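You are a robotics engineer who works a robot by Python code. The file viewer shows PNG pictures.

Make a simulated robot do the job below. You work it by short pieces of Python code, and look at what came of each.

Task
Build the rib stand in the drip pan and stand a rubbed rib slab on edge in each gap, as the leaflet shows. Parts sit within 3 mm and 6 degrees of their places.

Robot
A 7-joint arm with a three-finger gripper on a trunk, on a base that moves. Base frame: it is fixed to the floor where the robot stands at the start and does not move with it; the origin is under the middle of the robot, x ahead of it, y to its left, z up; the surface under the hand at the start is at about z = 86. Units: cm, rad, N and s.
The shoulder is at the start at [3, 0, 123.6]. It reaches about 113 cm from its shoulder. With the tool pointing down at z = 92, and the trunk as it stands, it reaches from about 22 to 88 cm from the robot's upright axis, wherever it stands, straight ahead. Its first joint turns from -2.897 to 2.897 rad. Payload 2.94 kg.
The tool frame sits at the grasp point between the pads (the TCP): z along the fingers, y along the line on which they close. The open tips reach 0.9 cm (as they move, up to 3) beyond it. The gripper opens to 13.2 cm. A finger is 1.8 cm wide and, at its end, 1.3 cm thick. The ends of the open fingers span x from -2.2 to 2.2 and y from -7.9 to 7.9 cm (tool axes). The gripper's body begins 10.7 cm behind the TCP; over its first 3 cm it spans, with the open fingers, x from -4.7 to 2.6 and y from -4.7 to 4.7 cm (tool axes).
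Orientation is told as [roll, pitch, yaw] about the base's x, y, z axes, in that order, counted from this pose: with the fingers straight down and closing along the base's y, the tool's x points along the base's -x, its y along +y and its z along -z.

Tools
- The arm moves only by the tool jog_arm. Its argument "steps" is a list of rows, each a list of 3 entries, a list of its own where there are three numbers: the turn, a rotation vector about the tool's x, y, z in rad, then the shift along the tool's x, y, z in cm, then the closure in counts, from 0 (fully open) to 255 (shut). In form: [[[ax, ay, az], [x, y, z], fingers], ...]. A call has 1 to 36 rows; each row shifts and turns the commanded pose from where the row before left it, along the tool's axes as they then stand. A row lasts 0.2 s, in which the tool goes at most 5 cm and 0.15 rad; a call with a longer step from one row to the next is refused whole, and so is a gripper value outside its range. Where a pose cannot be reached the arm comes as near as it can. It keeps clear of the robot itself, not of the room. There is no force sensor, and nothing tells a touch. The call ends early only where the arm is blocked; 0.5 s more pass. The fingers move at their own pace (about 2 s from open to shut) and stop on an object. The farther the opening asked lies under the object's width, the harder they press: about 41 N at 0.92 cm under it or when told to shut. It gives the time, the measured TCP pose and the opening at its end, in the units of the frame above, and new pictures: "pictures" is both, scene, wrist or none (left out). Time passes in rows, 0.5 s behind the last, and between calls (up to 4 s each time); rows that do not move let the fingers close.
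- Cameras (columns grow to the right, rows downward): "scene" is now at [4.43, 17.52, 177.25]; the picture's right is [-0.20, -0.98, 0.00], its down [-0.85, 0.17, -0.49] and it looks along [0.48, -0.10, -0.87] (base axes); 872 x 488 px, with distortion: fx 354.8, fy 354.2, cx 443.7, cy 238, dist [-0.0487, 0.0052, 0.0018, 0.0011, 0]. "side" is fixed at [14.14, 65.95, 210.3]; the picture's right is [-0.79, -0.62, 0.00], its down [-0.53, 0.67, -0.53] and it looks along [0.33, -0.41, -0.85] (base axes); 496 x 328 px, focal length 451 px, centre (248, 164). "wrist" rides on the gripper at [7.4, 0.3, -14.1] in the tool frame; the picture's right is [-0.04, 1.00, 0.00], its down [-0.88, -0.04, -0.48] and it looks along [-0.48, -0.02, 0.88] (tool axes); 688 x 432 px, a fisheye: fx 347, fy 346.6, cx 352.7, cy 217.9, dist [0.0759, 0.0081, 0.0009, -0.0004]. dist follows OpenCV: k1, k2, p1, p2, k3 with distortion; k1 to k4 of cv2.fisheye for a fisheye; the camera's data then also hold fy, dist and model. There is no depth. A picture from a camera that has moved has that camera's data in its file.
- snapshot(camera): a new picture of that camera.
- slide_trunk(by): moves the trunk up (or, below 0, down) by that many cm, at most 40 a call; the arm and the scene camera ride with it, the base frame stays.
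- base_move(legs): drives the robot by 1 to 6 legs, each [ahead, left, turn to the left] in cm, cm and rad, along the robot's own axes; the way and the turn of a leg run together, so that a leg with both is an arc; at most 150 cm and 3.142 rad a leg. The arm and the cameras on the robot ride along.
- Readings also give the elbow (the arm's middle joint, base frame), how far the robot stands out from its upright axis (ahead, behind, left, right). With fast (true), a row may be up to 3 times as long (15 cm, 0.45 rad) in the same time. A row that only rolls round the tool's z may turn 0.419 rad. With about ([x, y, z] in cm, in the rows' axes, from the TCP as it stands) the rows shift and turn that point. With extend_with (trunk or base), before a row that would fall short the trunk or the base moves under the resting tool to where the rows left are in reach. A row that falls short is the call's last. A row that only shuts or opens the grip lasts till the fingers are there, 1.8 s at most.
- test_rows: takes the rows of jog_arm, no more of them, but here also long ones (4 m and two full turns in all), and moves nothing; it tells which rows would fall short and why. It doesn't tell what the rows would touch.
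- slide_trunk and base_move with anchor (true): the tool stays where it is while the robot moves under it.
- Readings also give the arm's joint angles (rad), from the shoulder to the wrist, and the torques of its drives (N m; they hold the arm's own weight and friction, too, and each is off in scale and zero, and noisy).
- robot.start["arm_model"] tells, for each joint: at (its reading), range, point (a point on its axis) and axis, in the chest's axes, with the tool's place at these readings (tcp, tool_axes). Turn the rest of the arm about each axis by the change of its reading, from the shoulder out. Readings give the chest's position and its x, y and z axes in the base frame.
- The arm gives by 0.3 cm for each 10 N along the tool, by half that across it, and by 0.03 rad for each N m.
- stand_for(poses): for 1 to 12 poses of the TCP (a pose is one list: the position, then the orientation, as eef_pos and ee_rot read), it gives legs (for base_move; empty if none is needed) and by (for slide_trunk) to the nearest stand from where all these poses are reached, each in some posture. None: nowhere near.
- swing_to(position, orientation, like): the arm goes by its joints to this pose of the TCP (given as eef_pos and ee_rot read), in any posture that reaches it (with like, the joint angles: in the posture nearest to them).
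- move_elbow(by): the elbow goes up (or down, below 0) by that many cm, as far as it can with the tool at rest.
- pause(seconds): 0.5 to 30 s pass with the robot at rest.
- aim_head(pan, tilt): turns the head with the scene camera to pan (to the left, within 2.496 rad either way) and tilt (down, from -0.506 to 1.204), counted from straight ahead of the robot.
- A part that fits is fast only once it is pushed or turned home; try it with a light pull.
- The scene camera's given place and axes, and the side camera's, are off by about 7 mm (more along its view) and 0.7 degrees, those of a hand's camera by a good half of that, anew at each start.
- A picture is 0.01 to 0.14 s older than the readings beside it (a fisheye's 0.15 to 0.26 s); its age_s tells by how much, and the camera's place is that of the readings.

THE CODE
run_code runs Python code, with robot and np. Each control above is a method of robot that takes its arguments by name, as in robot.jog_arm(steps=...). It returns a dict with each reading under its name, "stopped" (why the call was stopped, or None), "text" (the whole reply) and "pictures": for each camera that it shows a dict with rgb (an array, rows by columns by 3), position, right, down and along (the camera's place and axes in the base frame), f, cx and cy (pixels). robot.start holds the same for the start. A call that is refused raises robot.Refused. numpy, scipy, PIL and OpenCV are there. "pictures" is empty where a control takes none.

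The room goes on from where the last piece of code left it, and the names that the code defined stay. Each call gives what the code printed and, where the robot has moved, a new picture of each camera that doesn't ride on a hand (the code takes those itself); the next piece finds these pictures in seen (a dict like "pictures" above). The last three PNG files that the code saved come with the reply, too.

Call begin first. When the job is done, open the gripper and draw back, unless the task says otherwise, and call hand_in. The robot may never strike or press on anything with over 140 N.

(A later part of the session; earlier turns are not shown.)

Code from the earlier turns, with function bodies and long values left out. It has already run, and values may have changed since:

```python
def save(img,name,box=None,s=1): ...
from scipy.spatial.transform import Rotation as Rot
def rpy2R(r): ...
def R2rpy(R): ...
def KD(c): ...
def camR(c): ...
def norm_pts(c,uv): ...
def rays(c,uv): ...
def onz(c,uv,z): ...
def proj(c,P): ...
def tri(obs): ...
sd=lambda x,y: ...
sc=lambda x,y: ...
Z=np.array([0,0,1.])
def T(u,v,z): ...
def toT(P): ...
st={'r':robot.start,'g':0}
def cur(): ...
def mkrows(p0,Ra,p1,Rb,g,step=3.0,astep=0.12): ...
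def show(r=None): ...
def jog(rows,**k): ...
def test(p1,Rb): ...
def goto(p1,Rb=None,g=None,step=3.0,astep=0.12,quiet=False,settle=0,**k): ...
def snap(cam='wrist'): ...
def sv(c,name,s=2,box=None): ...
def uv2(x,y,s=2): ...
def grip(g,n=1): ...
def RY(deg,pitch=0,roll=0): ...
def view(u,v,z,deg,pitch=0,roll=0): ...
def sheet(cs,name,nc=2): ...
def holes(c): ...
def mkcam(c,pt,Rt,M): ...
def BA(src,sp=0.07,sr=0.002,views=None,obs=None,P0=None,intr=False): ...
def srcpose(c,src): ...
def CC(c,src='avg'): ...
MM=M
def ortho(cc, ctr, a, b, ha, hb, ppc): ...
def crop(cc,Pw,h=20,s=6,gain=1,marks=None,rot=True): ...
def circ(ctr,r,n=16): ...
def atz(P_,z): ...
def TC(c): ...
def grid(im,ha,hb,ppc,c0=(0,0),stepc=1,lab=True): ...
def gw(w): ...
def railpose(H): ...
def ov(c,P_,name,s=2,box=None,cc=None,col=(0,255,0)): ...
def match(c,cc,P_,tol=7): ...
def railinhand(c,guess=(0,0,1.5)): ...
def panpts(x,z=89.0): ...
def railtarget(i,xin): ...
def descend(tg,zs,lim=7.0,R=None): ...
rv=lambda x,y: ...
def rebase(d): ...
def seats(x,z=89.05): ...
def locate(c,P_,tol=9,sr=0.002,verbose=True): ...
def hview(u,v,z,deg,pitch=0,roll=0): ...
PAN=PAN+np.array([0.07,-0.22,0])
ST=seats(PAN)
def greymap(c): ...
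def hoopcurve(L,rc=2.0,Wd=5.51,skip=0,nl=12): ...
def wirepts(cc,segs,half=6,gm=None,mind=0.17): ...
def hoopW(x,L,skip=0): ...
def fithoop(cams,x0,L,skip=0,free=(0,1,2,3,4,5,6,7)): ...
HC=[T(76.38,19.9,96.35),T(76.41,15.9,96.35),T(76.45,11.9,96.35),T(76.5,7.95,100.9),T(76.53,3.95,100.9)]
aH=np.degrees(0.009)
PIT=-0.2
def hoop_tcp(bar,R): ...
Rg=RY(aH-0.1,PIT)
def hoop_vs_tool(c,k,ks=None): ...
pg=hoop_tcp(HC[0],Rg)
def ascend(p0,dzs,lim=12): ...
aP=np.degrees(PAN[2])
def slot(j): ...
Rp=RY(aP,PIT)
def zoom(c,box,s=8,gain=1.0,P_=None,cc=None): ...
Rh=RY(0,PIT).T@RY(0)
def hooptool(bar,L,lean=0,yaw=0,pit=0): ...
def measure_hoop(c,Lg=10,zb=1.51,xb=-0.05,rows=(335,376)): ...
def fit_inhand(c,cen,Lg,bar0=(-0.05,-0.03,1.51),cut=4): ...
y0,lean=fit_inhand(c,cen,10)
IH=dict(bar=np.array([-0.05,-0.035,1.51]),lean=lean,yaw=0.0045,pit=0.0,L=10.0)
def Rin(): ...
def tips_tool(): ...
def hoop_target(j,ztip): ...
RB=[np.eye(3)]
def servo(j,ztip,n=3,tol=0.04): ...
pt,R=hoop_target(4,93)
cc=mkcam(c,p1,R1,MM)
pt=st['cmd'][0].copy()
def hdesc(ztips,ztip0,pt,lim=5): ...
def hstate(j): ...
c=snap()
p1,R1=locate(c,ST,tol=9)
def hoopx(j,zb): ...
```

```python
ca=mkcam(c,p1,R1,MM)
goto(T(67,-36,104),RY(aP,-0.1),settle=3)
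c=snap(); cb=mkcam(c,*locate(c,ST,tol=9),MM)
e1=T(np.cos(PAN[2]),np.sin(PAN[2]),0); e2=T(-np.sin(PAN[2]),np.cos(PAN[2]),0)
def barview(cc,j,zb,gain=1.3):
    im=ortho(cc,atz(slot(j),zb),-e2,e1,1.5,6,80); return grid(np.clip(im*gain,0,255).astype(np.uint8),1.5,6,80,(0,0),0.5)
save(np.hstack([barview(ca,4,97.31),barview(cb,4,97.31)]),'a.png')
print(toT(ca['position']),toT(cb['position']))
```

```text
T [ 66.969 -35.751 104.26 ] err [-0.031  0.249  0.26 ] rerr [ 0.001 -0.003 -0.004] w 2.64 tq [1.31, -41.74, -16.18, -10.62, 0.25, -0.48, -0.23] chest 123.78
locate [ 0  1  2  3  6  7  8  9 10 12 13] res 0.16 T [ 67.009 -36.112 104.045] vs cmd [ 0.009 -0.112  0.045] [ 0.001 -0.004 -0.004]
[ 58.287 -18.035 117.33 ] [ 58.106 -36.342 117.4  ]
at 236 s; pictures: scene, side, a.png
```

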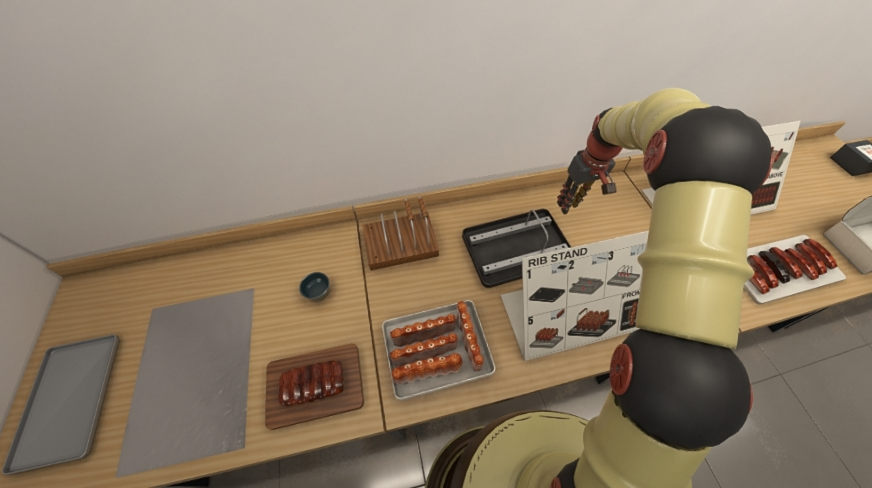

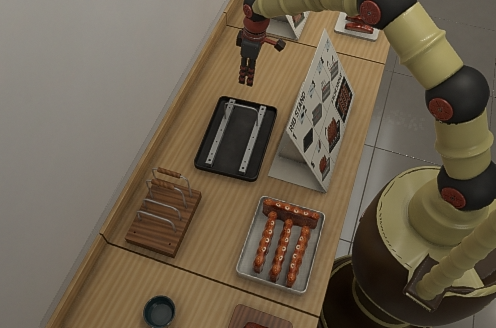

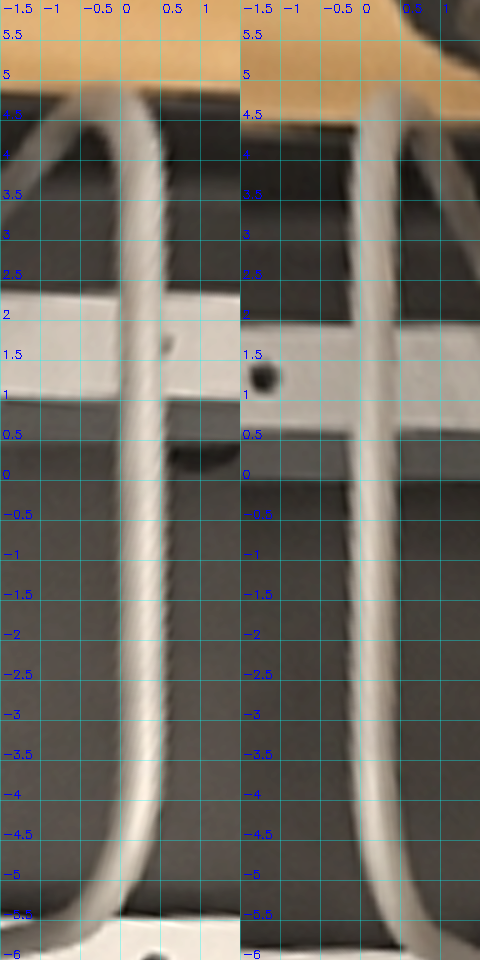

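```python
def approach_hoop(k,wopen):
    global Rg,pg
    Rg=RY(aH-0.15,PIT); pg=hoop_tcp(HC[k],Rg)
    goto(atz(st['cmd'][0],110),g=gw(wopen),quiet=True)
    goto(atz(pg,110),Rg,settle=2)
    c=snap(); e=srcpose(c,'avg')[0]-st['cmd'][0]; rebase(e)
    goto(pg+3.5*Z,settle=3)
    c=snap(); loc,yaw=hoop_vs_tool(c,k); rebase(-(loc[1]+0.03)*Rg[:,1])
    goto(pg,step=1,settle=3)
    c=snap(); loc,yaw=hoop_vs_tool(c,k)
    if abs(loc[1]+0.03)>0.03: rebase(-(loc[1]+0.03)*Rg[:,1]); goto(pg,settle=2); c=snap(); loc,yaw=hoop_vs_tool(c,k)
    return c,loc
def lift_hoop(k):
    print(grip(gw(1.0 if k<3 else 2.0)),grip(255,2))
    c0=snap(); loc,_=hoop_vs_tool(c0,k)
    ok=ascend(pg,[0,0.5,1.5,3.0,5.0]); assert ok
    return c0,loc
def carry(k,j):
    L=10 if k<3 else 14.55
    goto(atz(pg,105+L),quiet=True)
    goto(T(72,-5,105+L),Rp,quiet=True)
    goto(hoop_tcp(atz(slot(j)+T(2.2,2.4,0),99.5+L),Rp),Rp,settle=3)
    return snap()
c,loc=approach_hoop(1,2.4)
c0,loc=lift_hoop(1)
c=carry(1,3); locate(c,ST)
cen=measure_hoop(c); print(cen[::5],cen[-4:])
y0,lean=fit_inhand(c,cen,10,(loc[0],-0.03,loc[2]))
mp=np.vstack(hooptool(np.array([loc[0],y0,loc[2]]),10,lean))
save(np.hstack([zoom(c,(310,290,370,410),8,1.5,mp,TC(c)),zoom(c,(300,140,360,260),8,1.5,mp,TC(c))]),'b.png')
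sheet([c0,c],'a.png')
```

```text
T [ 76.287  15.974 110.07 ] err [0.175 0.076 0.07 ] rerr [ 0.002 -0.002  0.003] w 2.35 tq [0.57, -42.76, -16.06, -10.92, 0.24, -0.7, -0.33] chest 123.67
T [ 76.134  15.836 101.55 ] err [ 0.022 -0.062  0.23 ] rerr [0.001 0.    0.005] w 2.35 tq [1.48, -44.29, -16.97, -10.39, 0.28, -0.6, -0.27] chest 123.67
[76.41  15.795 96.35   0.008  0.     0.     2.     5.51 ] n [55] med 0.49 dia 0.53
bar in tool [ 0.723 -0.128  5.061] yaw -0.00309649886803472
T [76.051 15.812 97.91 ] err [-0.061 -0.086  0.09 ] rerr [0.001 0.    0.005] w 2.35 tq [1.27, -44.97, -16.77, -10.27, 0.25, -0.53, -0.28] chest 123.69
[76.41  15.84  96.35   0.007  0.     0.     2.     5.51 ] n [54] med 0.38 dia 0.53
bar in tool [-0.007 -0.014  1.582] yaw -0.0036079889506586103
0.89 0.44
[76.41  15.789 96.35   0.002  0.     0.     2.     5.51 ] n [54] med 0.25 dia 0.52
bar in tool [-0.001 -0.052  1.528] yaw -0.00786756789578225
dz 0 err [ 0.044 -0.027  0.08 ] dtq [0. 0. 0. 0. 0. 0. 0.] w 0.44
dz 0.5 err [-0.083 -0.121  0.09 ] dtq [ 0.13 -0.37  0.9  -0.53 -0.07  0.07  0.04] w 0.44
dz 1.5 err [-0.103  0.129  0.05 ] dtq [-0.26  0.07  1.01 -0.37  0.19  0.07  0.04] w 0.44
dz 3.0 err [0.039 0.08  0.02 ] dtq [-0.55  0.06  0.39 -0.55 -0.11  0.11  0.08] w 0.44
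dz 5.0 err [ 0.02   0.087 -0.01 ] dtq [-0.18  1.3   0.05 -0.64 -0.1   0.1   0.01] w 0.44
T [ 68.192 -20.773 110.94 ] err [ 0.02  -0.143 -0.03 ] rerr [-0.     0.001  0.001] w 0.44 tq [2.21, -36.03, -16.05, -10.71, 0.38, -0.6, -0.25] chest 123.91
locate [ 1  2  3  5  6 10 12 13] res 0.71 T [ 68.212 -20.833 110.942] vs cmd [ 0.039 -0.203 -0.028] [0.001 0.    0.002]
[[339.15 335.    11.1 ]
 [339.5  341.    11.8 ]
 [339.55 346.    11.3 ]
 [339.3  351.    10.2 ]
 [339.35 356.     9.5 ]
 [339.4  361.     8.8 ]
 [339.3  366.     8.6 ]
 [339.35 371.     8.3 ]
 [339.3  376.     8.  ]
 [339.25 381.     6.9 ]] [[339.2  382.     6.8 ]
 [339.25 383.     6.3 ]
 [339.5  384.     5.2 ]
 [339.45 385.     4.1 ]]
y0,lean [-0.013  0.003] res 0.4307467072171471
at 257 s; pictures: scene, side, b.png, a.png
```

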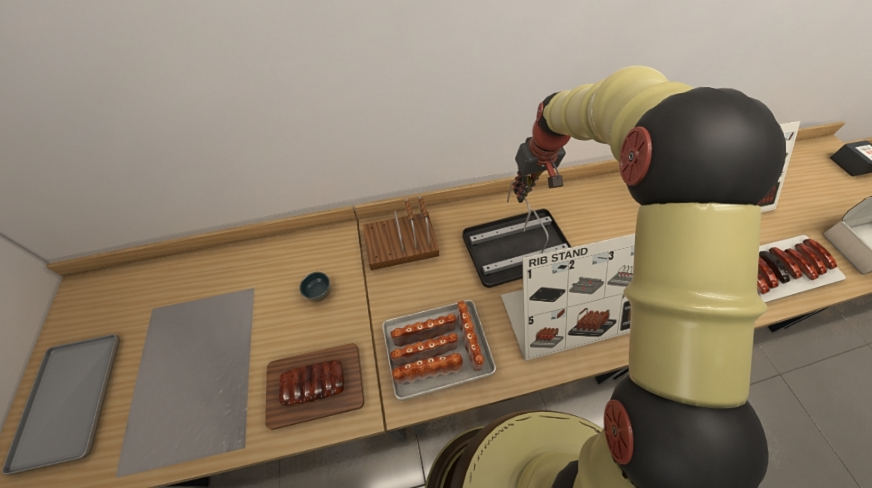

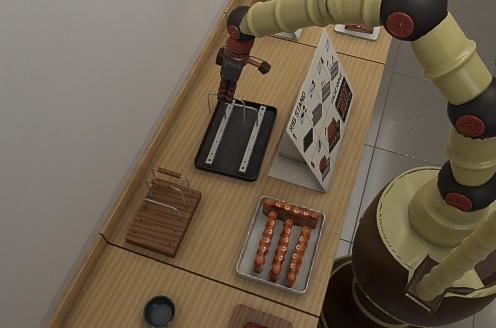

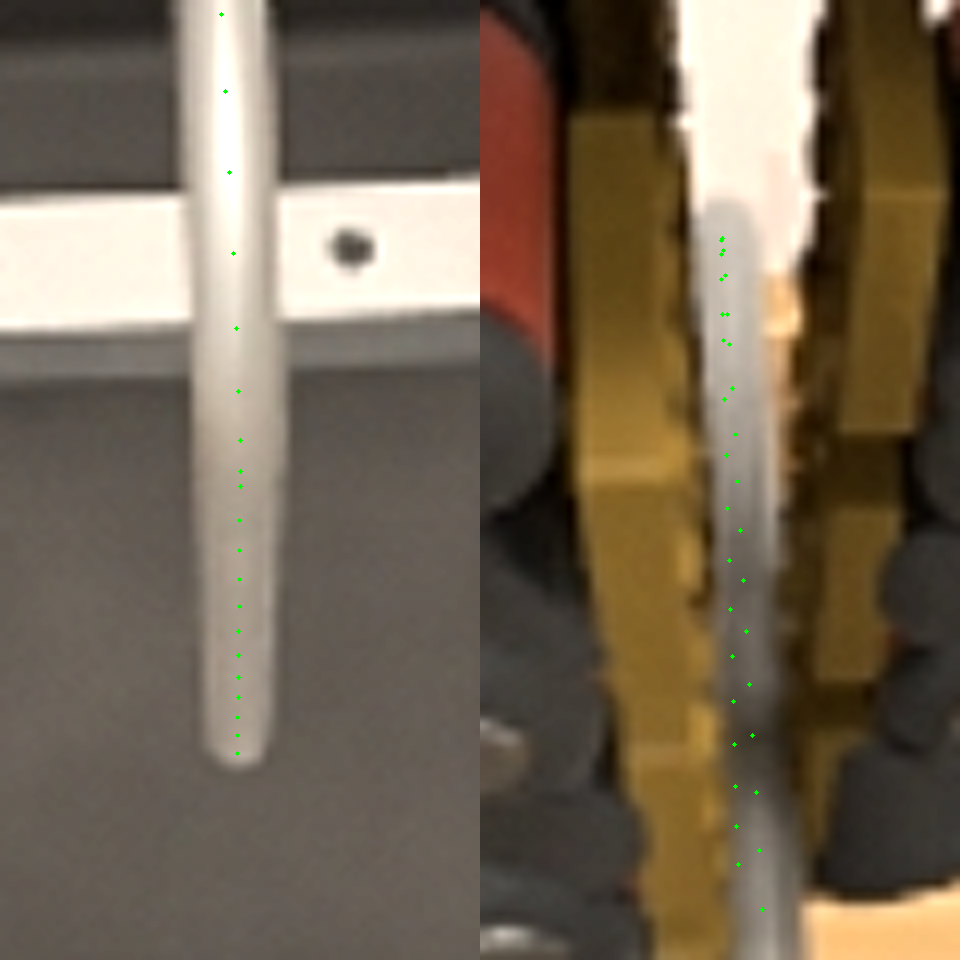

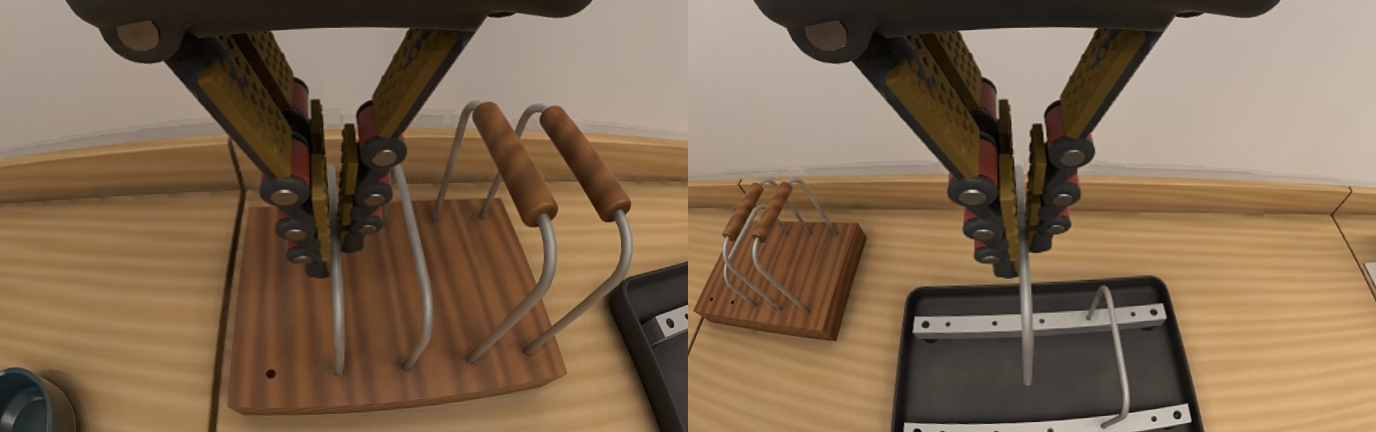

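```python
IH=dict(bar=np.array([loc[0],y0-0.022,loc[2]]),lean=lean,yaw=0.004,pit=0.0,L=10.0)
def insert(j):
    global pt
    pt,R=hoop_target(j,92); goto(pt,RB[0]@R,quiet=True)
    c,p1,R1=servo(j,89.7,n=4)
    a=zoom(c,(315,350,365,410),10,1.3,np.vstack([circ(ST[7+j],0.3),p1+tips_tool()@R1.T]),mkcam(c,p1,R1,MM))
    pt=st['cmd'][0].copy()
    zt=hdesc([89.5,89.2,88.95,88.7,88.45,88.1,87.8,87.5,87.2,86.95,86.7,86.5],89.7,pt,lim=6)
    c,p1,R1=hstate(j)
    save(np.hstack([a,zoom(c,(315,350,365,410),10,1.3)]),'b.png'); sv(c,'a.png')
    return zt
zt=insert(3)
```

```text
locate [ 0  1  2  5  6  7  8  9 12 13] res 0.19 T [ 65.83  -23.265 101.14 ] vs cmd [-0.133 -0.263 -0.058] [-0.003 -0.    -0.003]
  tips err [-0.127 -0.311 -0.056 -0.129 -0.281 -0.059] rot [-0.003 -0.    -0.003]
locate [ 0  1  2  5  6  7  8  9 12 13] res 0.18 T [ 66.013 -22.89  101.171] vs cmd [ 0.049  0.112 -0.027] [-0.003  0.    -0.003]
  tips err [ 0.049  0.059 -0.028  0.047  0.094 -0.025] rot [-0.003  0.    -0.003]
locate [ 0  1  2  5  6  7  8  9 12 13] res 0.2 T [ 66.046 -22.969 101.244] vs cmd [0.083 0.032 0.046] [-0.003  0.001  0.003]
  tips err [ 0.069  0.032  0.039  0.074 -0.035  0.053] rot [-0.003  0.001  0.006]
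locate [ 0  1  2  5  6  7  8  9 12 13] res 0.21 T [ 65.881 -22.975 101.179] vs cmd [-0.082  0.027 -0.018] [ 0.004 -0.     0.   ]
  tips err [-0.08   0.052 -0.016 -0.082  0.083 -0.02 ] rot [ 0.004 -0.    -0.003]
ztip 89.5 err [-0.075  0.114  0.053] dtq [0. 0. 0. 0. 0. 0. 0.] w 0.44
ztip 89.2 err [-0.044  0.357  0.093] dtq [-0.01 -0.04  0.36  0.76 -0.17  0.07  0.12] w 0.44
ztip 88.95 err [-0.006  0.132  0.193] dtq [ 0.43  0.19  0.37  0.57  0.06  0.05 -0.01] w 0.44
ztip 88.7 err [-0.157  0.121  0.143] dtq [ 0.11  0.54 -0.93  0.16  0.12 -0.2  -0.07] w 0.44
ztip 88.45 err [0.021 0.303 0.123] dtq [-0.04  0.56  0.01 -1.07  0.1  -0.51  0.  ] w 0.44
ztip 88.1 err [-0.046  0.167  0.223] dtq [-1.03  0.38 -0.22  0.03  0.07 -0.38  0.14] w 0.44
ztip 87.8 err [0.054 0.122 0.253] dtq [ 0.4   1.41  0.17 -0.14  0.09 -0.37  0.  ] w 0.44
ztip 87.5 err [0.056 0.248 0.053] dtq [-0.91  0.28 -1.09  0.28  0.04 -0.54 -0.07] w 0.44
ztip 87.2 err [-0.022  0.022  0.383] dtq [-0.12  2.14  0.67 -0.41  0.13 -0.55  0.03] w 0.44
ztip 86.95 err [-0.084  0.18   0.413] dtq [-0.45  5.26  1.08  0.03  0.22 -0.91  0.02] w 0.44
ztip 86.7 err [-0.097  0.174  0.653] dtq [-0.98  8.66  2.42  0.66  0.07 -0.64  0.04] w 0.44
contact
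locate [ 0  1  2  5  6  7  8  9 12 13] res 0.24 T [ 65.949 -23.02   98.843] vs cmd [-0.015 -0.018  0.646] [ 0.002 -0.003 -0.001]
tips rel holes [ 0.02  -0.024 -1.687  0.017  0.02  -1.72 ] bar z 97.34648412288794
at 269 s; pictures: scene, side, b.png, a.png
```

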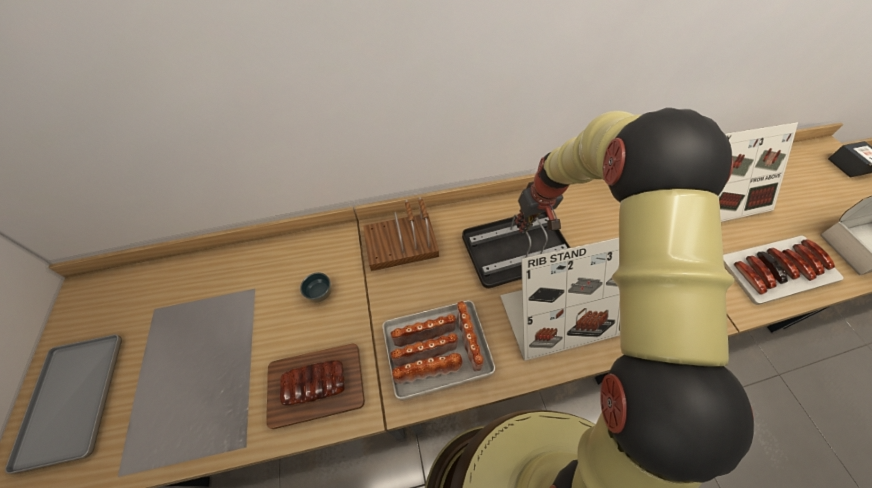

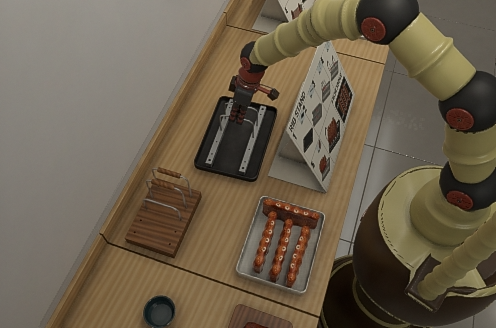

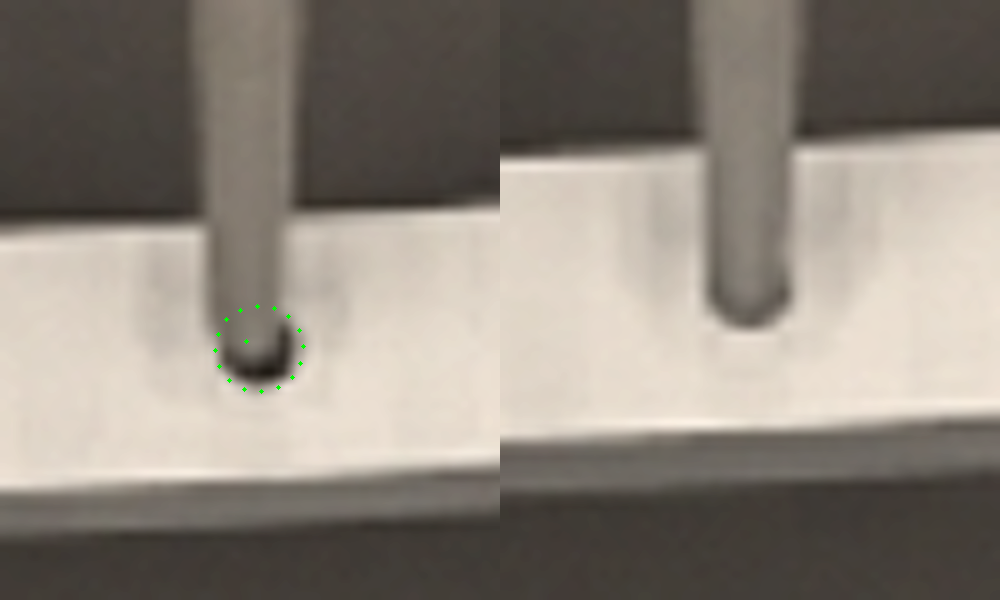

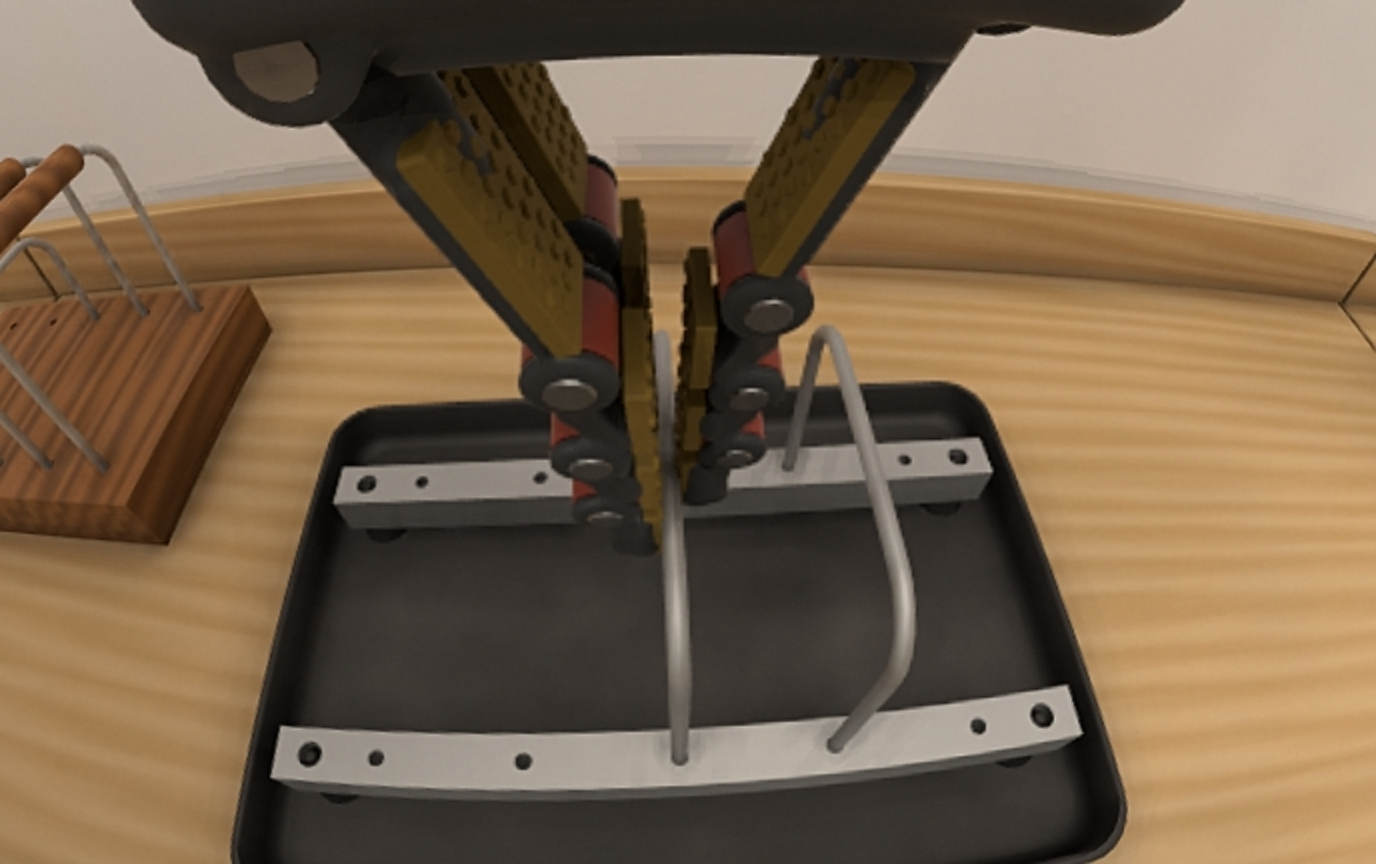

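```python
def release_hoop(w=2.4):
    goto(pt+(86.45-89.7)*Z,step=0.5,settle=1)
    goto(pt+(87.25-89.7)*Z,step=0.5,settle=2)
    grip(gw(w))
    goto(st['cmd'][0]+5*Z,step=1.5,quiet=True)
release_hoop()
c,loc=approach_hoop(2,1.7)
ca=c
c0,loc=lift_hoop(2)
c=carry(2,2); locate(c,ST)
cen=measure_hoop(c); print(cen[::5],cen[-4:])
y0,lean=fit_inhand(c,cen,10,(loc[0],-0.03,loc[2]))
mp=np.vstack(hooptool(np.array([loc[0],y0,loc[2]]),10,lean))
save(np.hstack([zoom(c,(310,290,370,410),8,1.5,mp,TC(c)),zoom(c,(300,140,360,260),8,1.5,mp,TC(c))]),'b.png')
sheet([c0,c],'a.png')
```

```text
T [ 65.876 -22.863  98.85 ] err [-0.088  0.139  0.903] rerr [ 0.001 -0.005 -0.002] w 0.44 tq [-0.43, -27.69, -11.81, -8.8, 0.63, -1.71, -0.36] chest 124.3
T [ 65.895 -22.869  98.88 ] err [-0.069  0.133  0.133] rerr [-0.002 -0.    -0.001] w 0.44 tq [0.0, -38.3, -15.56, -9.58, 0.52, -1.24, -0.19] chest 124.36
T [ 75.982  12.049 110.11 ] err [-0.17   0.151  0.11 ] rerr [ 0.001 -0.002  0.003] w 1.69 tq [0.67, -42.14, -17.25, -11.14, 0.32, -0.79, -0.33] chest 123.57
T [ 76.325  12.122 101.4  ] err [0.173 0.223 0.08 ] rerr [ 0.001 -0.002  0.003] w 1.69 tq [0.63, -45.09, -16.24, -10.01, 0.24, -0.69, -0.2] chest 123.57
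[76.45  11.825 96.35   0.008  0.     0.     2.     5.51 ] n [55] med 0.36 dia 0.53
bar in tool [ 0.803 -0.207  4.935] yaw -0.0003241393507636692
T [76.236 11.771 97.94 ] err [ 0.084 -0.127  0.12 ] rerr [ 0.    -0.001  0.001] w 1.69 tq [1.24, -44.31, -16.4, -10.17, 0.24, -0.61, -0.24] chest 123.57
[76.45  11.84  96.35   0.006  0.     0.     2.     5.51 ] n [54] med 0.37 dia 0.53
bar in tool [0.086 0.013 1.531] yaw -0.0015659952789820802
T [76.258 11.774 97.92 ] err [ 0.106 -0.124  0.1  ] rerr [ 0.    -0.001  0.003] w 1.69 tq [1.44, -44.82, -16.61, -10.37, 0.21, -0.62, -0.32] chest 123.57
[76.45  11.843 96.35   0.006  0.     0.     2.     5.51 ] n [54] med 0.31 dia 0.53
bar in tool [0.098 0.014 1.513] yaw -0.0019240072368777372
0.99 0.45
[76.45  11.825 96.35  -0.002  0.     0.     2.     5.51 ] n [54] med 0.26 dia 0.53
bar in tool [ 0.032 -0.056  1.512] yaw -0.01000578009579485
dz 0 err [ 0.028 -0.044  0.06 ] dtq [0. 0. 0. 0. 0. 0. 0.] w 0.45
dz 0.5 err [-0.023 -0.037 -0.05 ] dtq [-0.76 -0.83 -0.06 -0.57  0.   -0.09  0.07] w 0.45
dz 1.5 err [-0.014 -0.135 -0.02 ] dtq [ 0.3   0.24  0.69 -0.74 -0.03 -0.09  0.01] w 0.45
dz 3.0 err [0.051 0.117 0.03 ] dtq [ 0.14  0.14 -0.07 -1.17 -0.04 -0.04 -0.05] w 0.45
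dz 5.0 err [-0.092 -0.024  0.01 ] dtq [ 0.05  1.35  0.08 -1.32 -0.01 -0.08  0.08] w 0.45
T [ 67.949 -15.644 111.15 ] err [0.107 0.085 0.18 ] rerr [ 0.    -0.    -0.002] w 0.45 tq [1.11, -35.46, -15.9, -11.33, 0.41, -0.63, -0.28] chest 123.6
locate [ 0  1  2  5  6  9 12 13] res 1.09 T [ 67.925 -15.874 111.076] vs cmd [ 0.083 -0.145  0.106] [ 0.001 -0.001  0.   ]
[[339.05 335.    10.7 ]
 [339.45 341.    11.9 ]
 [339.4  346.    11.6 ]
 [339.2  351.    10.6 ]
 [339.05 356.    10.1 ]
 [338.95 361.     9.5 ]
 [338.9  366.     8.8 ]
 [338.65 371.     8.1 ]
 [338.65 376.     7.7 ]
 [338.55 381.     7.3 ]
 [338.45 386.     4.7 ]] [[338.55 383.     7.1 ]
 [338.55 384.     6.7 ]
 [338.45 385.     5.9 ]
 [338.45 386.     4.7 ]]
y0,lean [-0.013 -0.002] res 0.423245583300382
at 294 s; pictures: scene, side, b.png, a.png
```

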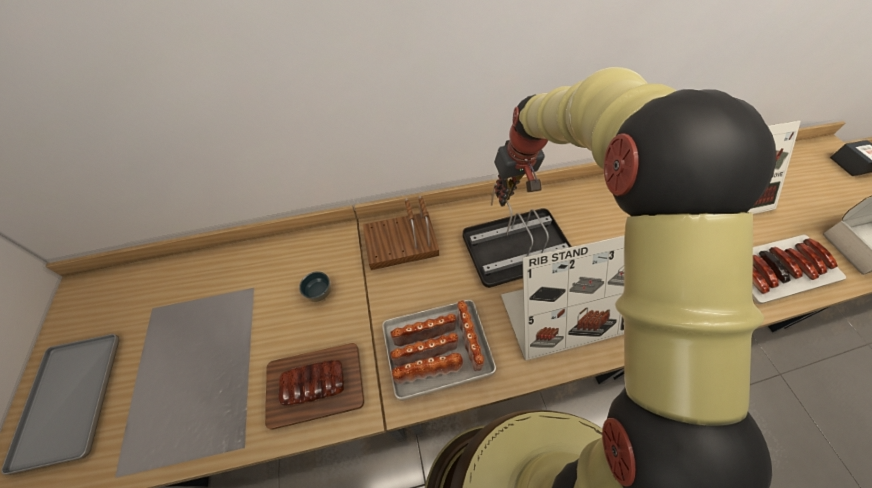

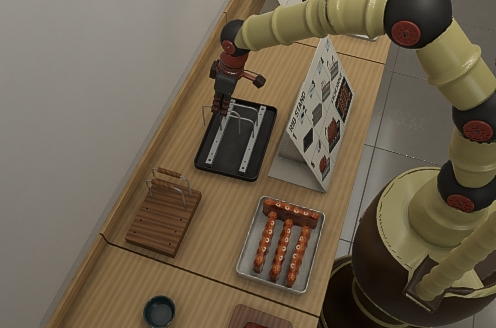

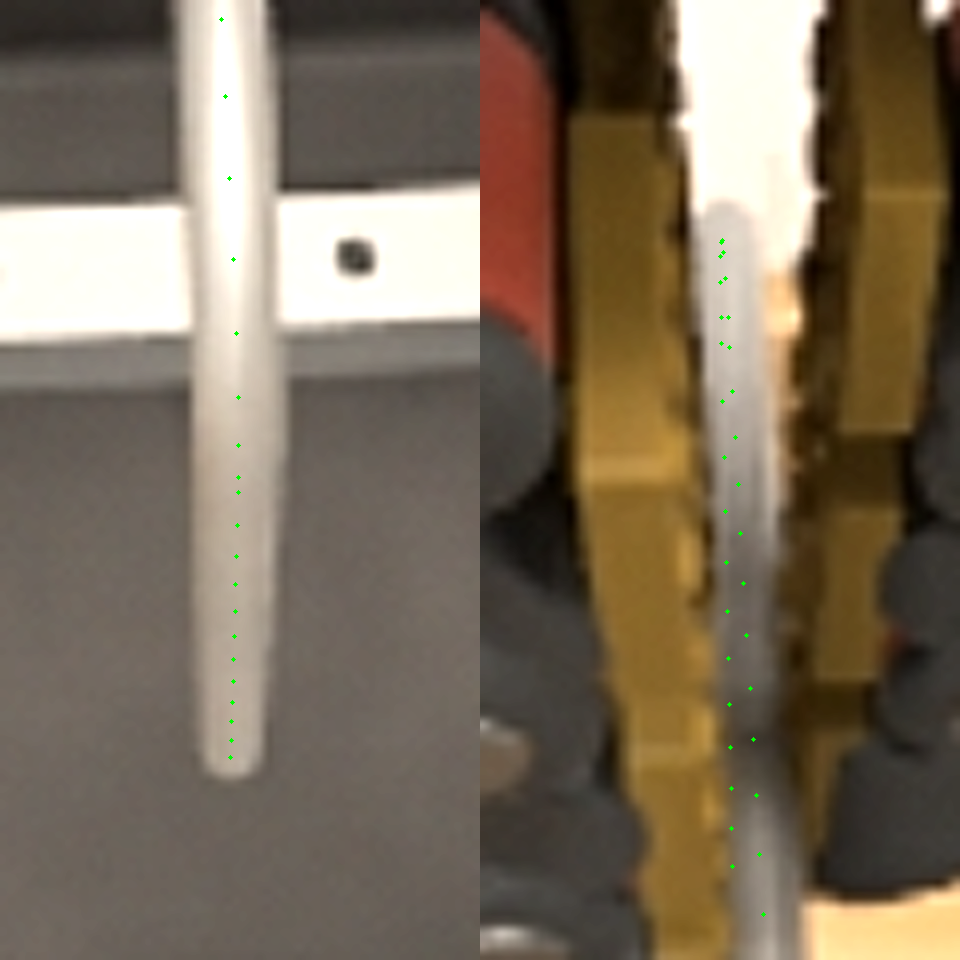

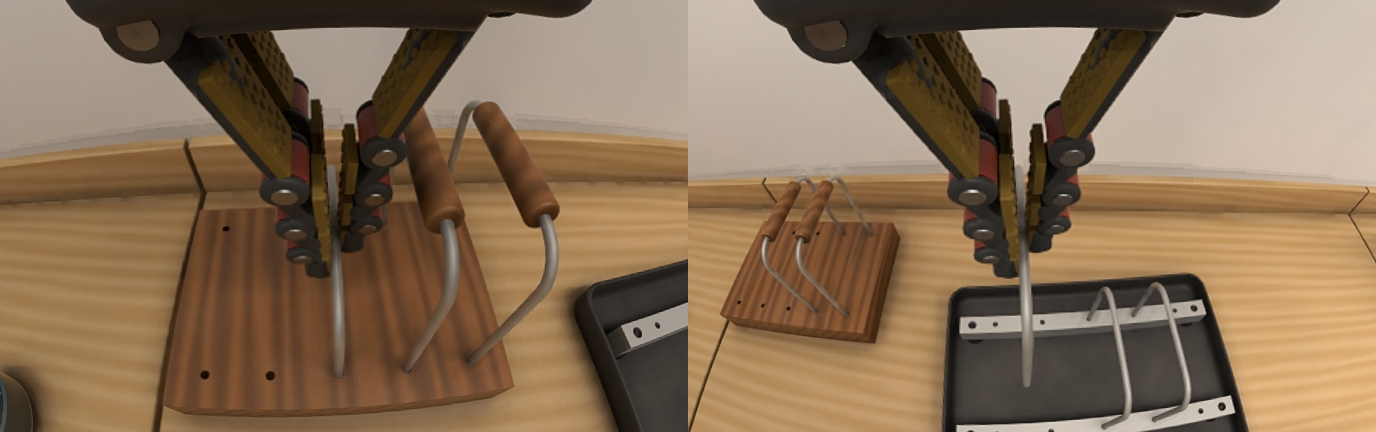

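```python
IH=dict(bar=np.array([loc[0]+0.03,y0-0.022,loc[2]]),lean=lean,yaw=0.004,pit=0.0,L=10.0)
def servo(j,ztip,n=3,tol=0.05):
    pt,R=hoop_target(j,ztip)
    for it in range(n):
        goto(pt,RB[0]@R,step=1.0,settle=6,quiet=True)
        c=snap(); p1,R1=locate(c,ST,tol=9)
        tp=p1+tips_tool()@R1.T; e=tp-np.array([atz(ST[j],ztip),atz(ST[7+j],ztip)])
        er=Rot.from_matrix(R1@R.T).as_rotvec()
        print('  tips err',toT(e).ravel(),'rot',toT(er))
        if np.abs(e[:,:2]).max()<tol or it==n-1: break
        if abs(er[2])>0.005: RB[0]=Rot.from_rotvec([0,0,-0.6*er[2]]).as_matrix()@RB[0]
        rebase(0.7*e.mean(0))
    return c,p1,R1
RB[0]=np.eye(3)
zt=insert(2)
```

```text
locate [ 0  1  5  6  7  8 12 13] res 0.51 T [ 65.804 -18.26  101.095] vs cmd [ 0.107 -0.173 -0.099] [ 0.003 -0.001  0.004]
  tips err [ 0.116 -0.11  -0.092  0.119 -0.158 -0.105] rot [ 0.003 -0.001  0.004]
locate [ 0  1  5  6  7  8 12 13] res 0.5 T [ 65.748 -18.157 101.11 ] vs cmd [ 0.05  -0.069 -0.083] [ 0.003 -0.001  0.004]
  tips err [ 0.06  -0.007 -0.077  0.063 -0.054 -0.09 ] rot [ 0.003 -0.001  0.004]
locate [ 0  1  5  6  7  8 12 13] res 0.5 T [ 65.675 -18.158 101.234] vs cmd [-0.022 -0.07   0.04 ] [ 0.003 -0.001  0.004]
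  tips err [-0.01  -0.012  0.048 -0.007 -0.059  0.032] rot [ 0.003 -0.001  0.004]
locate [ 0  1  5  6  7  8 12 13] res 0.49 T [ 65.674 -18.158 101.232] vs cmd [-0.024 -0.07   0.039] [ 0.003 -0.001  0.004]
  tips err [-0.012 -0.012  0.047 -0.009 -0.057  0.031] rot [ 0.003 -0.001  0.004]
ztip 89.5 err [0.107 0.178 0.116] dtq [0. 0. 0. 0. 0. 0. 0.] w 0.45
ztip 89.2 err [0.074 0.083 0.236] dtq [ 0.23  0.23 -1.26 -0.06 -0.01 -0.13  0.02] w 0.45
ztip 88.95 err [0.115 0.017 0.146] dtq [ 1.18  0.32 -0.96 -0.22  0.   -0.12 -0.05] w 0.45
ztip 88.7 err [-0.018  0.03   0.286] dtq [ 0.84  1.71 -0.12 -0.29 -0.04 -0.4  -0.04] w 0.45
ztip 88.45 err [-0.132  0.038  0.006] dtq [ 0.35  0.26 -1.33 -0.5  -0.11 -0.32  0.03] w 0.45
ztip 88.1 err [-0.014  0.072  0.016] dtq [ 0.76  0.56 -1.07 -0.37 -0.24 -0.32  0.01] w 0.45
ztip 87.8 err [0.12  0.184 0.096] dtq [ 0.49 -1.27 -1.52 -0.97  0.   -0.49 -0.03] w 0.45
ztip 87.5 err [0.052 0.08  0.206] dtq [-0.65  0.82 -1.61 -0.22  0.04 -0.35  0.04] w 0.45
ztip 87.2 err [-0.086  0.202  0.346] dtq [ 1.09  2.59 -0.01  0.99 -0.12 -0.01  0.06] w 0.45
ztip 86.95 err [-0.051  0.179  0.576] dtq [ 0.36  4.87  0.85  1.38 -0.05 -0.02 -0.04] w 0.45
ztip 86.7 err [-0.036  0.132  0.576] dtq [ 1.21  8.94  3.01  1.79 -0.1  -0.54  0.02] w 0.45
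contact
locate [ 0  1  5  6  7  8 12 13] res 0.16 T [ 65.684 -18.088  98.783] vs cmd [-0.014 -0.001  0.589] [ 0.001 -0.002  0.003]
tips rel holes [ 0.011  0.026 -1.747  0.014 -0.012 -1.773] bar z 97.2898294145946
at 307 s; pictures: scene, side, b.png, a.png
```

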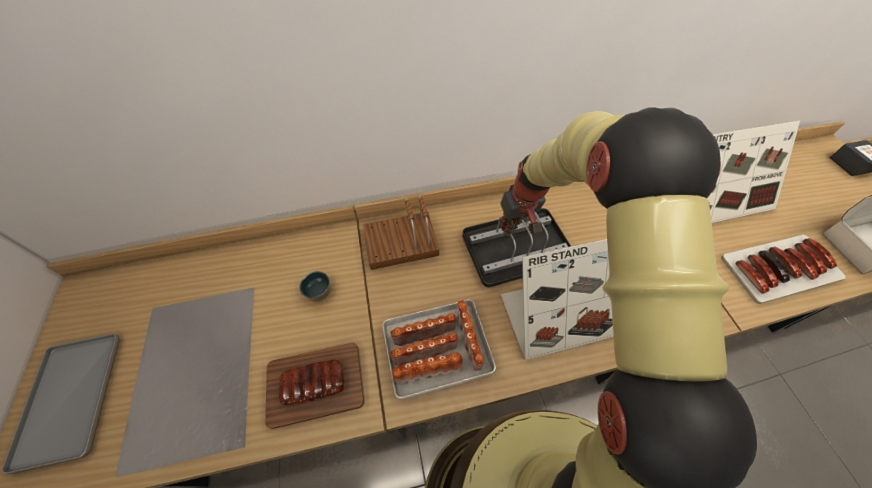

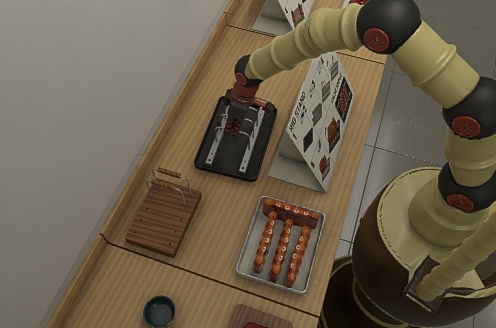

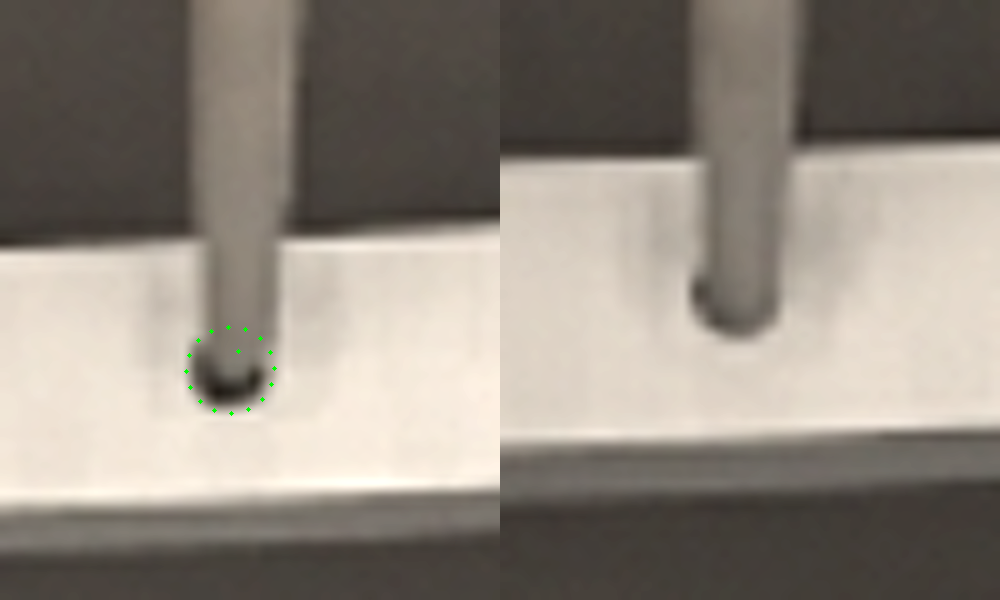

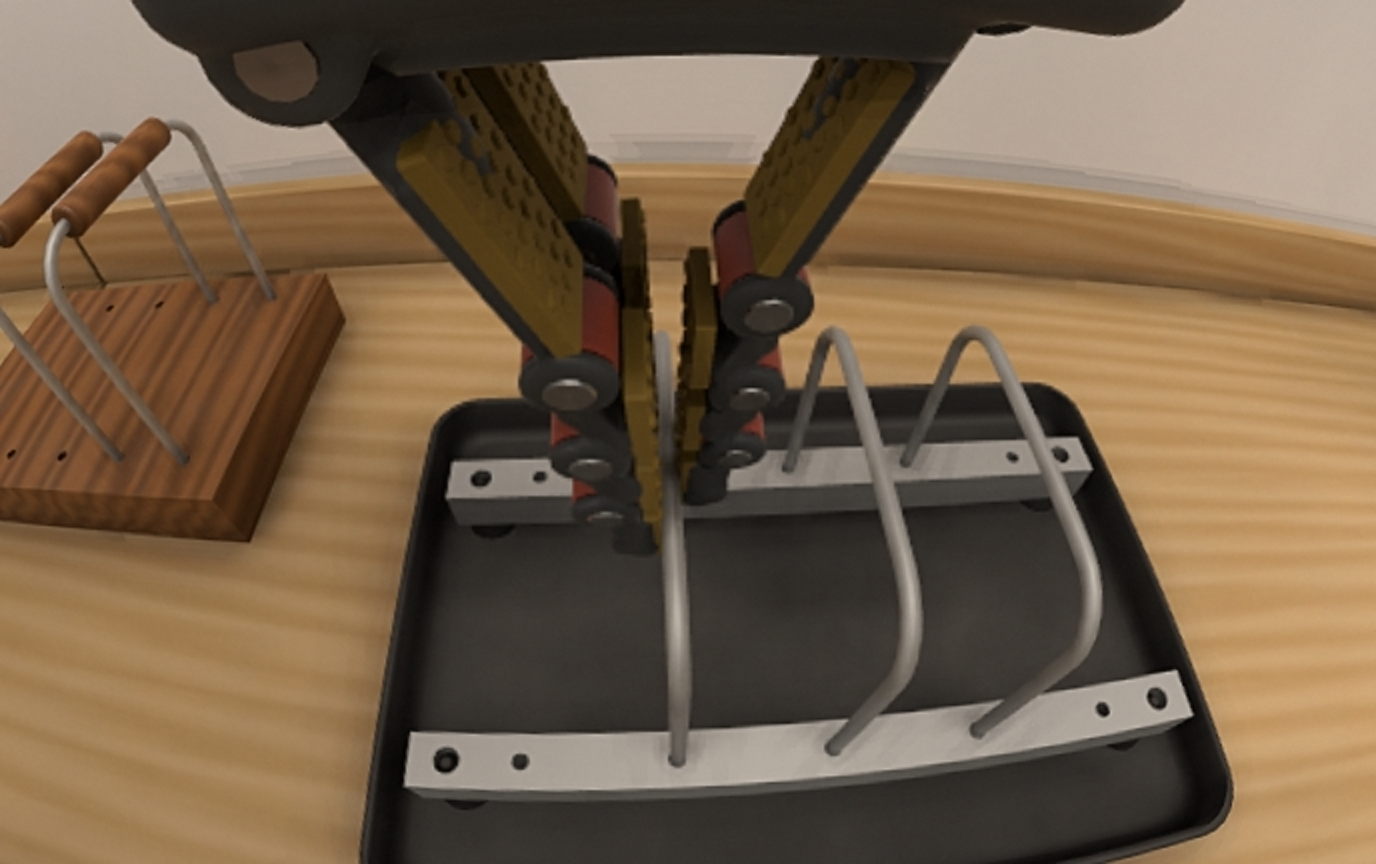

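```python
release_hoop()
c,loc=approach_hoop(3,2.5)
sv(c,'a.png')
```

```text
T [ 65.668 -17.968  98.76 ] err [-0.03   0.119  0.816] rerr [-0.    -0.004  0.004] w 0.45 tq [0.32, -25.62, -11.82, -7.91, 0.3, -1.17, -0.28] chest 123.5
T [ 65.684 -17.921  98.78 ] err [-0.013  0.166  0.036] rerr [-0.    -0.003  0.004] w 0.45 tq [0.42, -36.02, -14.97, -9.2, 0.41, -1.11, -0.23] chest 123.55
T [ 75.918   8.084 110.29 ] err [-0.284  0.136  0.29 ] rerr [ 0.004 -0.002  0.006] w 2.4 tq [1.13, -41.16, -16.44, -11.35, 0.38, -0.69, -0.3] chest 123.57
T [ 76.285   8.074 105.83 ] err [ 0.083  0.126 -0.04 ] rerr [0.004 0.    0.006] w 2.4 tq [1.48, -43.21, -16.7, -10.37, 0.26, -0.63, -0.27] chest 123.58
[ 76.5     8.024 100.9     0.011   0.      0.      2.      5.51 ] n [26] med 0.57 dia 0.52
bar in tool [0.759 0.014 4.864] yaw -0.0004639338519977238
T [ 76.392   8.048 102.28 ] err [ 0.19  0.1  -0.09] rerr [ 0.004 -0.002  0.006] w 2.4 tq [1.48, -42.59, -16.5, -10.65, 0.18, -0.6, -0.29] chest 123.58
[ 76.5     7.964 100.9     0.01    0.      0.      2.      5.51 ] n [23] med 0.81 dia 0.51
bar in tool [ 0.091 -0.043  1.411] yaw -0.0004951312060470121
at 317 s; pictures: scene, side, a.png
```

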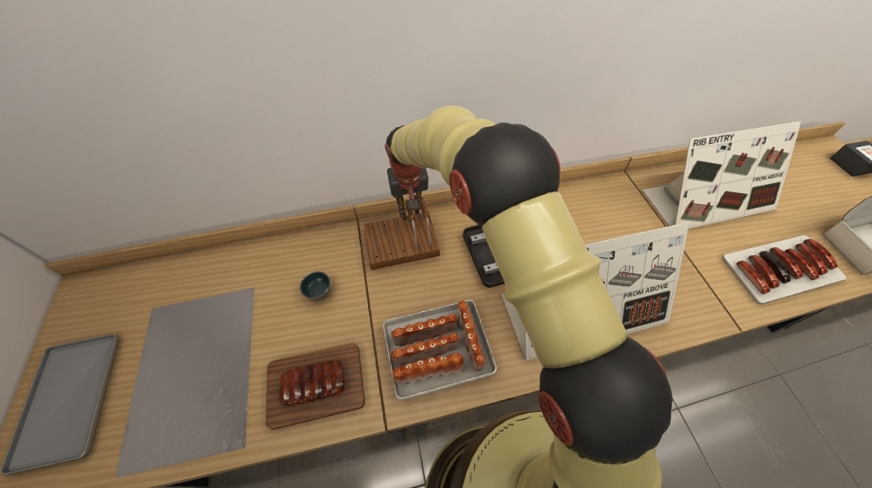

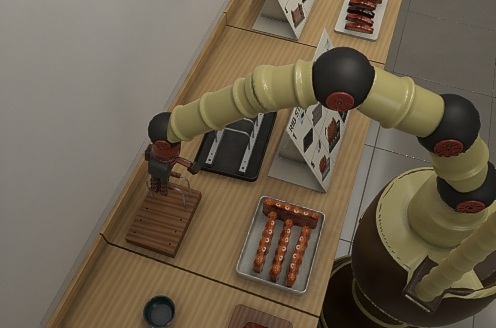

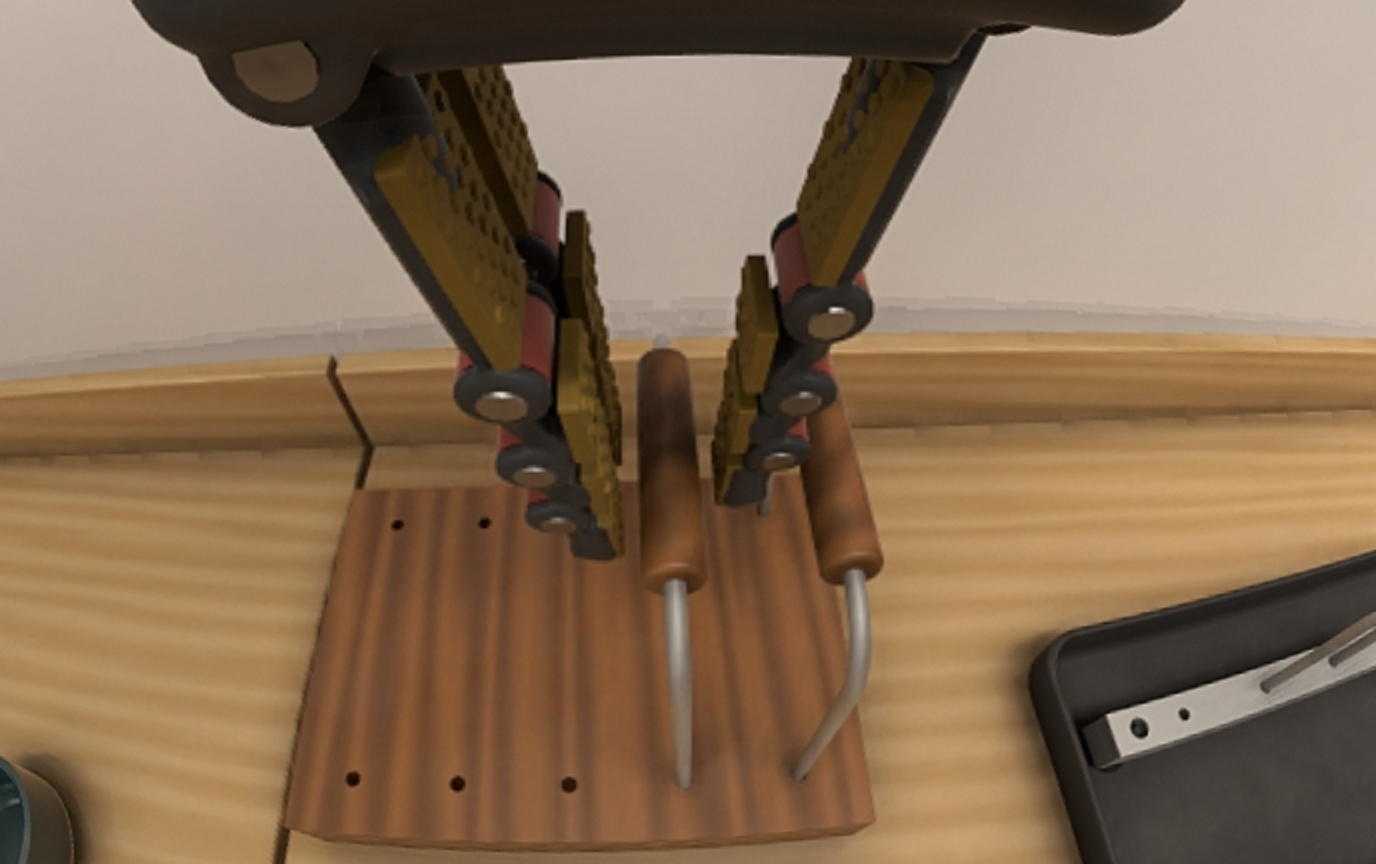

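```python
c0,loc=lift_hoop(3)
def carry2(j,L=14.55):
    goto(atz(pg,104+L),quiet=True)
    goto(T(72,-5,104+L),Rp,quiet=True)
    goto(hoop_tcp(atz(slot(j)+T(3.5,0.0,0),100+L),Rp),Rp,settle=3)
    return snap()
c=carry2(5); locate(c,ST)
cen=measure_hoop(c,rows=(345,0)); print(cen[::5],cen[-4:])
y0,lean=fit_inhand(c,cen,14.55,(loc[0],-0.03,loc[2]))
mp=np.vstack(hooptool(np.array([loc[0],y0,loc[2]]),14.55,lean))
save(np.hstack([zoom(c,(310,290,370,410),8,1.5,mp,TC(c)),zoom(c,(300,140,360,260),8,1.5,mp,TC(c))]),'b.png')
sheet([c0,c],'a.png')
```

```text
2.0 1.45
[ 76.5    7.95 100.9    0.01   0.     0.     2.     5.51] n [22] med 0.81 dia 0.51
bar in tool [ 0.093 -0.051  1.372] yaw -0.001021343409643825
dz 0 err [ 0.203  0.106 -0.14 ] dtq [0. 0. 0. 0. 0. 0. 0.] w 1.45
dz 0.5 err [ 0.17   0.011 -0.14 ] dtq [ 0.12  0.51 -0.44 -0.54 -0.06  0.08 -0.18] w 1.45
dz 1.5 err [ 0.099  0.173 -0.05 ] dtq [-0.02  0.42 -1.13 -0.21  0.06  0.02 -0.12] w 1.45
dz 3.0 err [0.146 0.125 0.03 ] dtq [-0.07  0.77 -0.75 -0.69 -0.03 -0.02 -0.06] w 1.45
dz 5.0 err [0.075 0.012 0.06 ] dtq [-0.48  1.39 -0.64 -0.86 -0.07 -0.02 -0.09] w 1.45
T [ 70.312 -32.862 115.99 ] err [ 0.179 -0.029 -0.03 ] rerr [-0.     0.002  0.004] w 1.45 tq [1.26, -40.13, -17.12, -11.51, 0.4, -0.54, -0.27] chest 123.7
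locate [0 1 5 6] res 0.09 T [ 70.436 -33.095 115.937] vs cmd [ 0.302 -0.262 -0.083] [-0.     0.001  0.003]
[[340.75 358.     9.5 ]
 [340.5  366.    10.  ]
 [340.85 371.     9.1 ]
 [340.95 376.     8.7 ]
 [341.1  381.     8.2 ]
 [341.25 386.     7.7 ]
 [341.4  391.     7.2 ]
 [341.35 396.     6.1 ]] [[341.35 396.     6.1 ]
 [341.25 397.     5.5 ]
 [341.3  398.     4.6 ]
 [341.15 399.     3.3 ]]
y0,lean [-0.017  0.015] res 0.7807001976679264
at 330 s; pictures: scene, side, b.png, a.png
```

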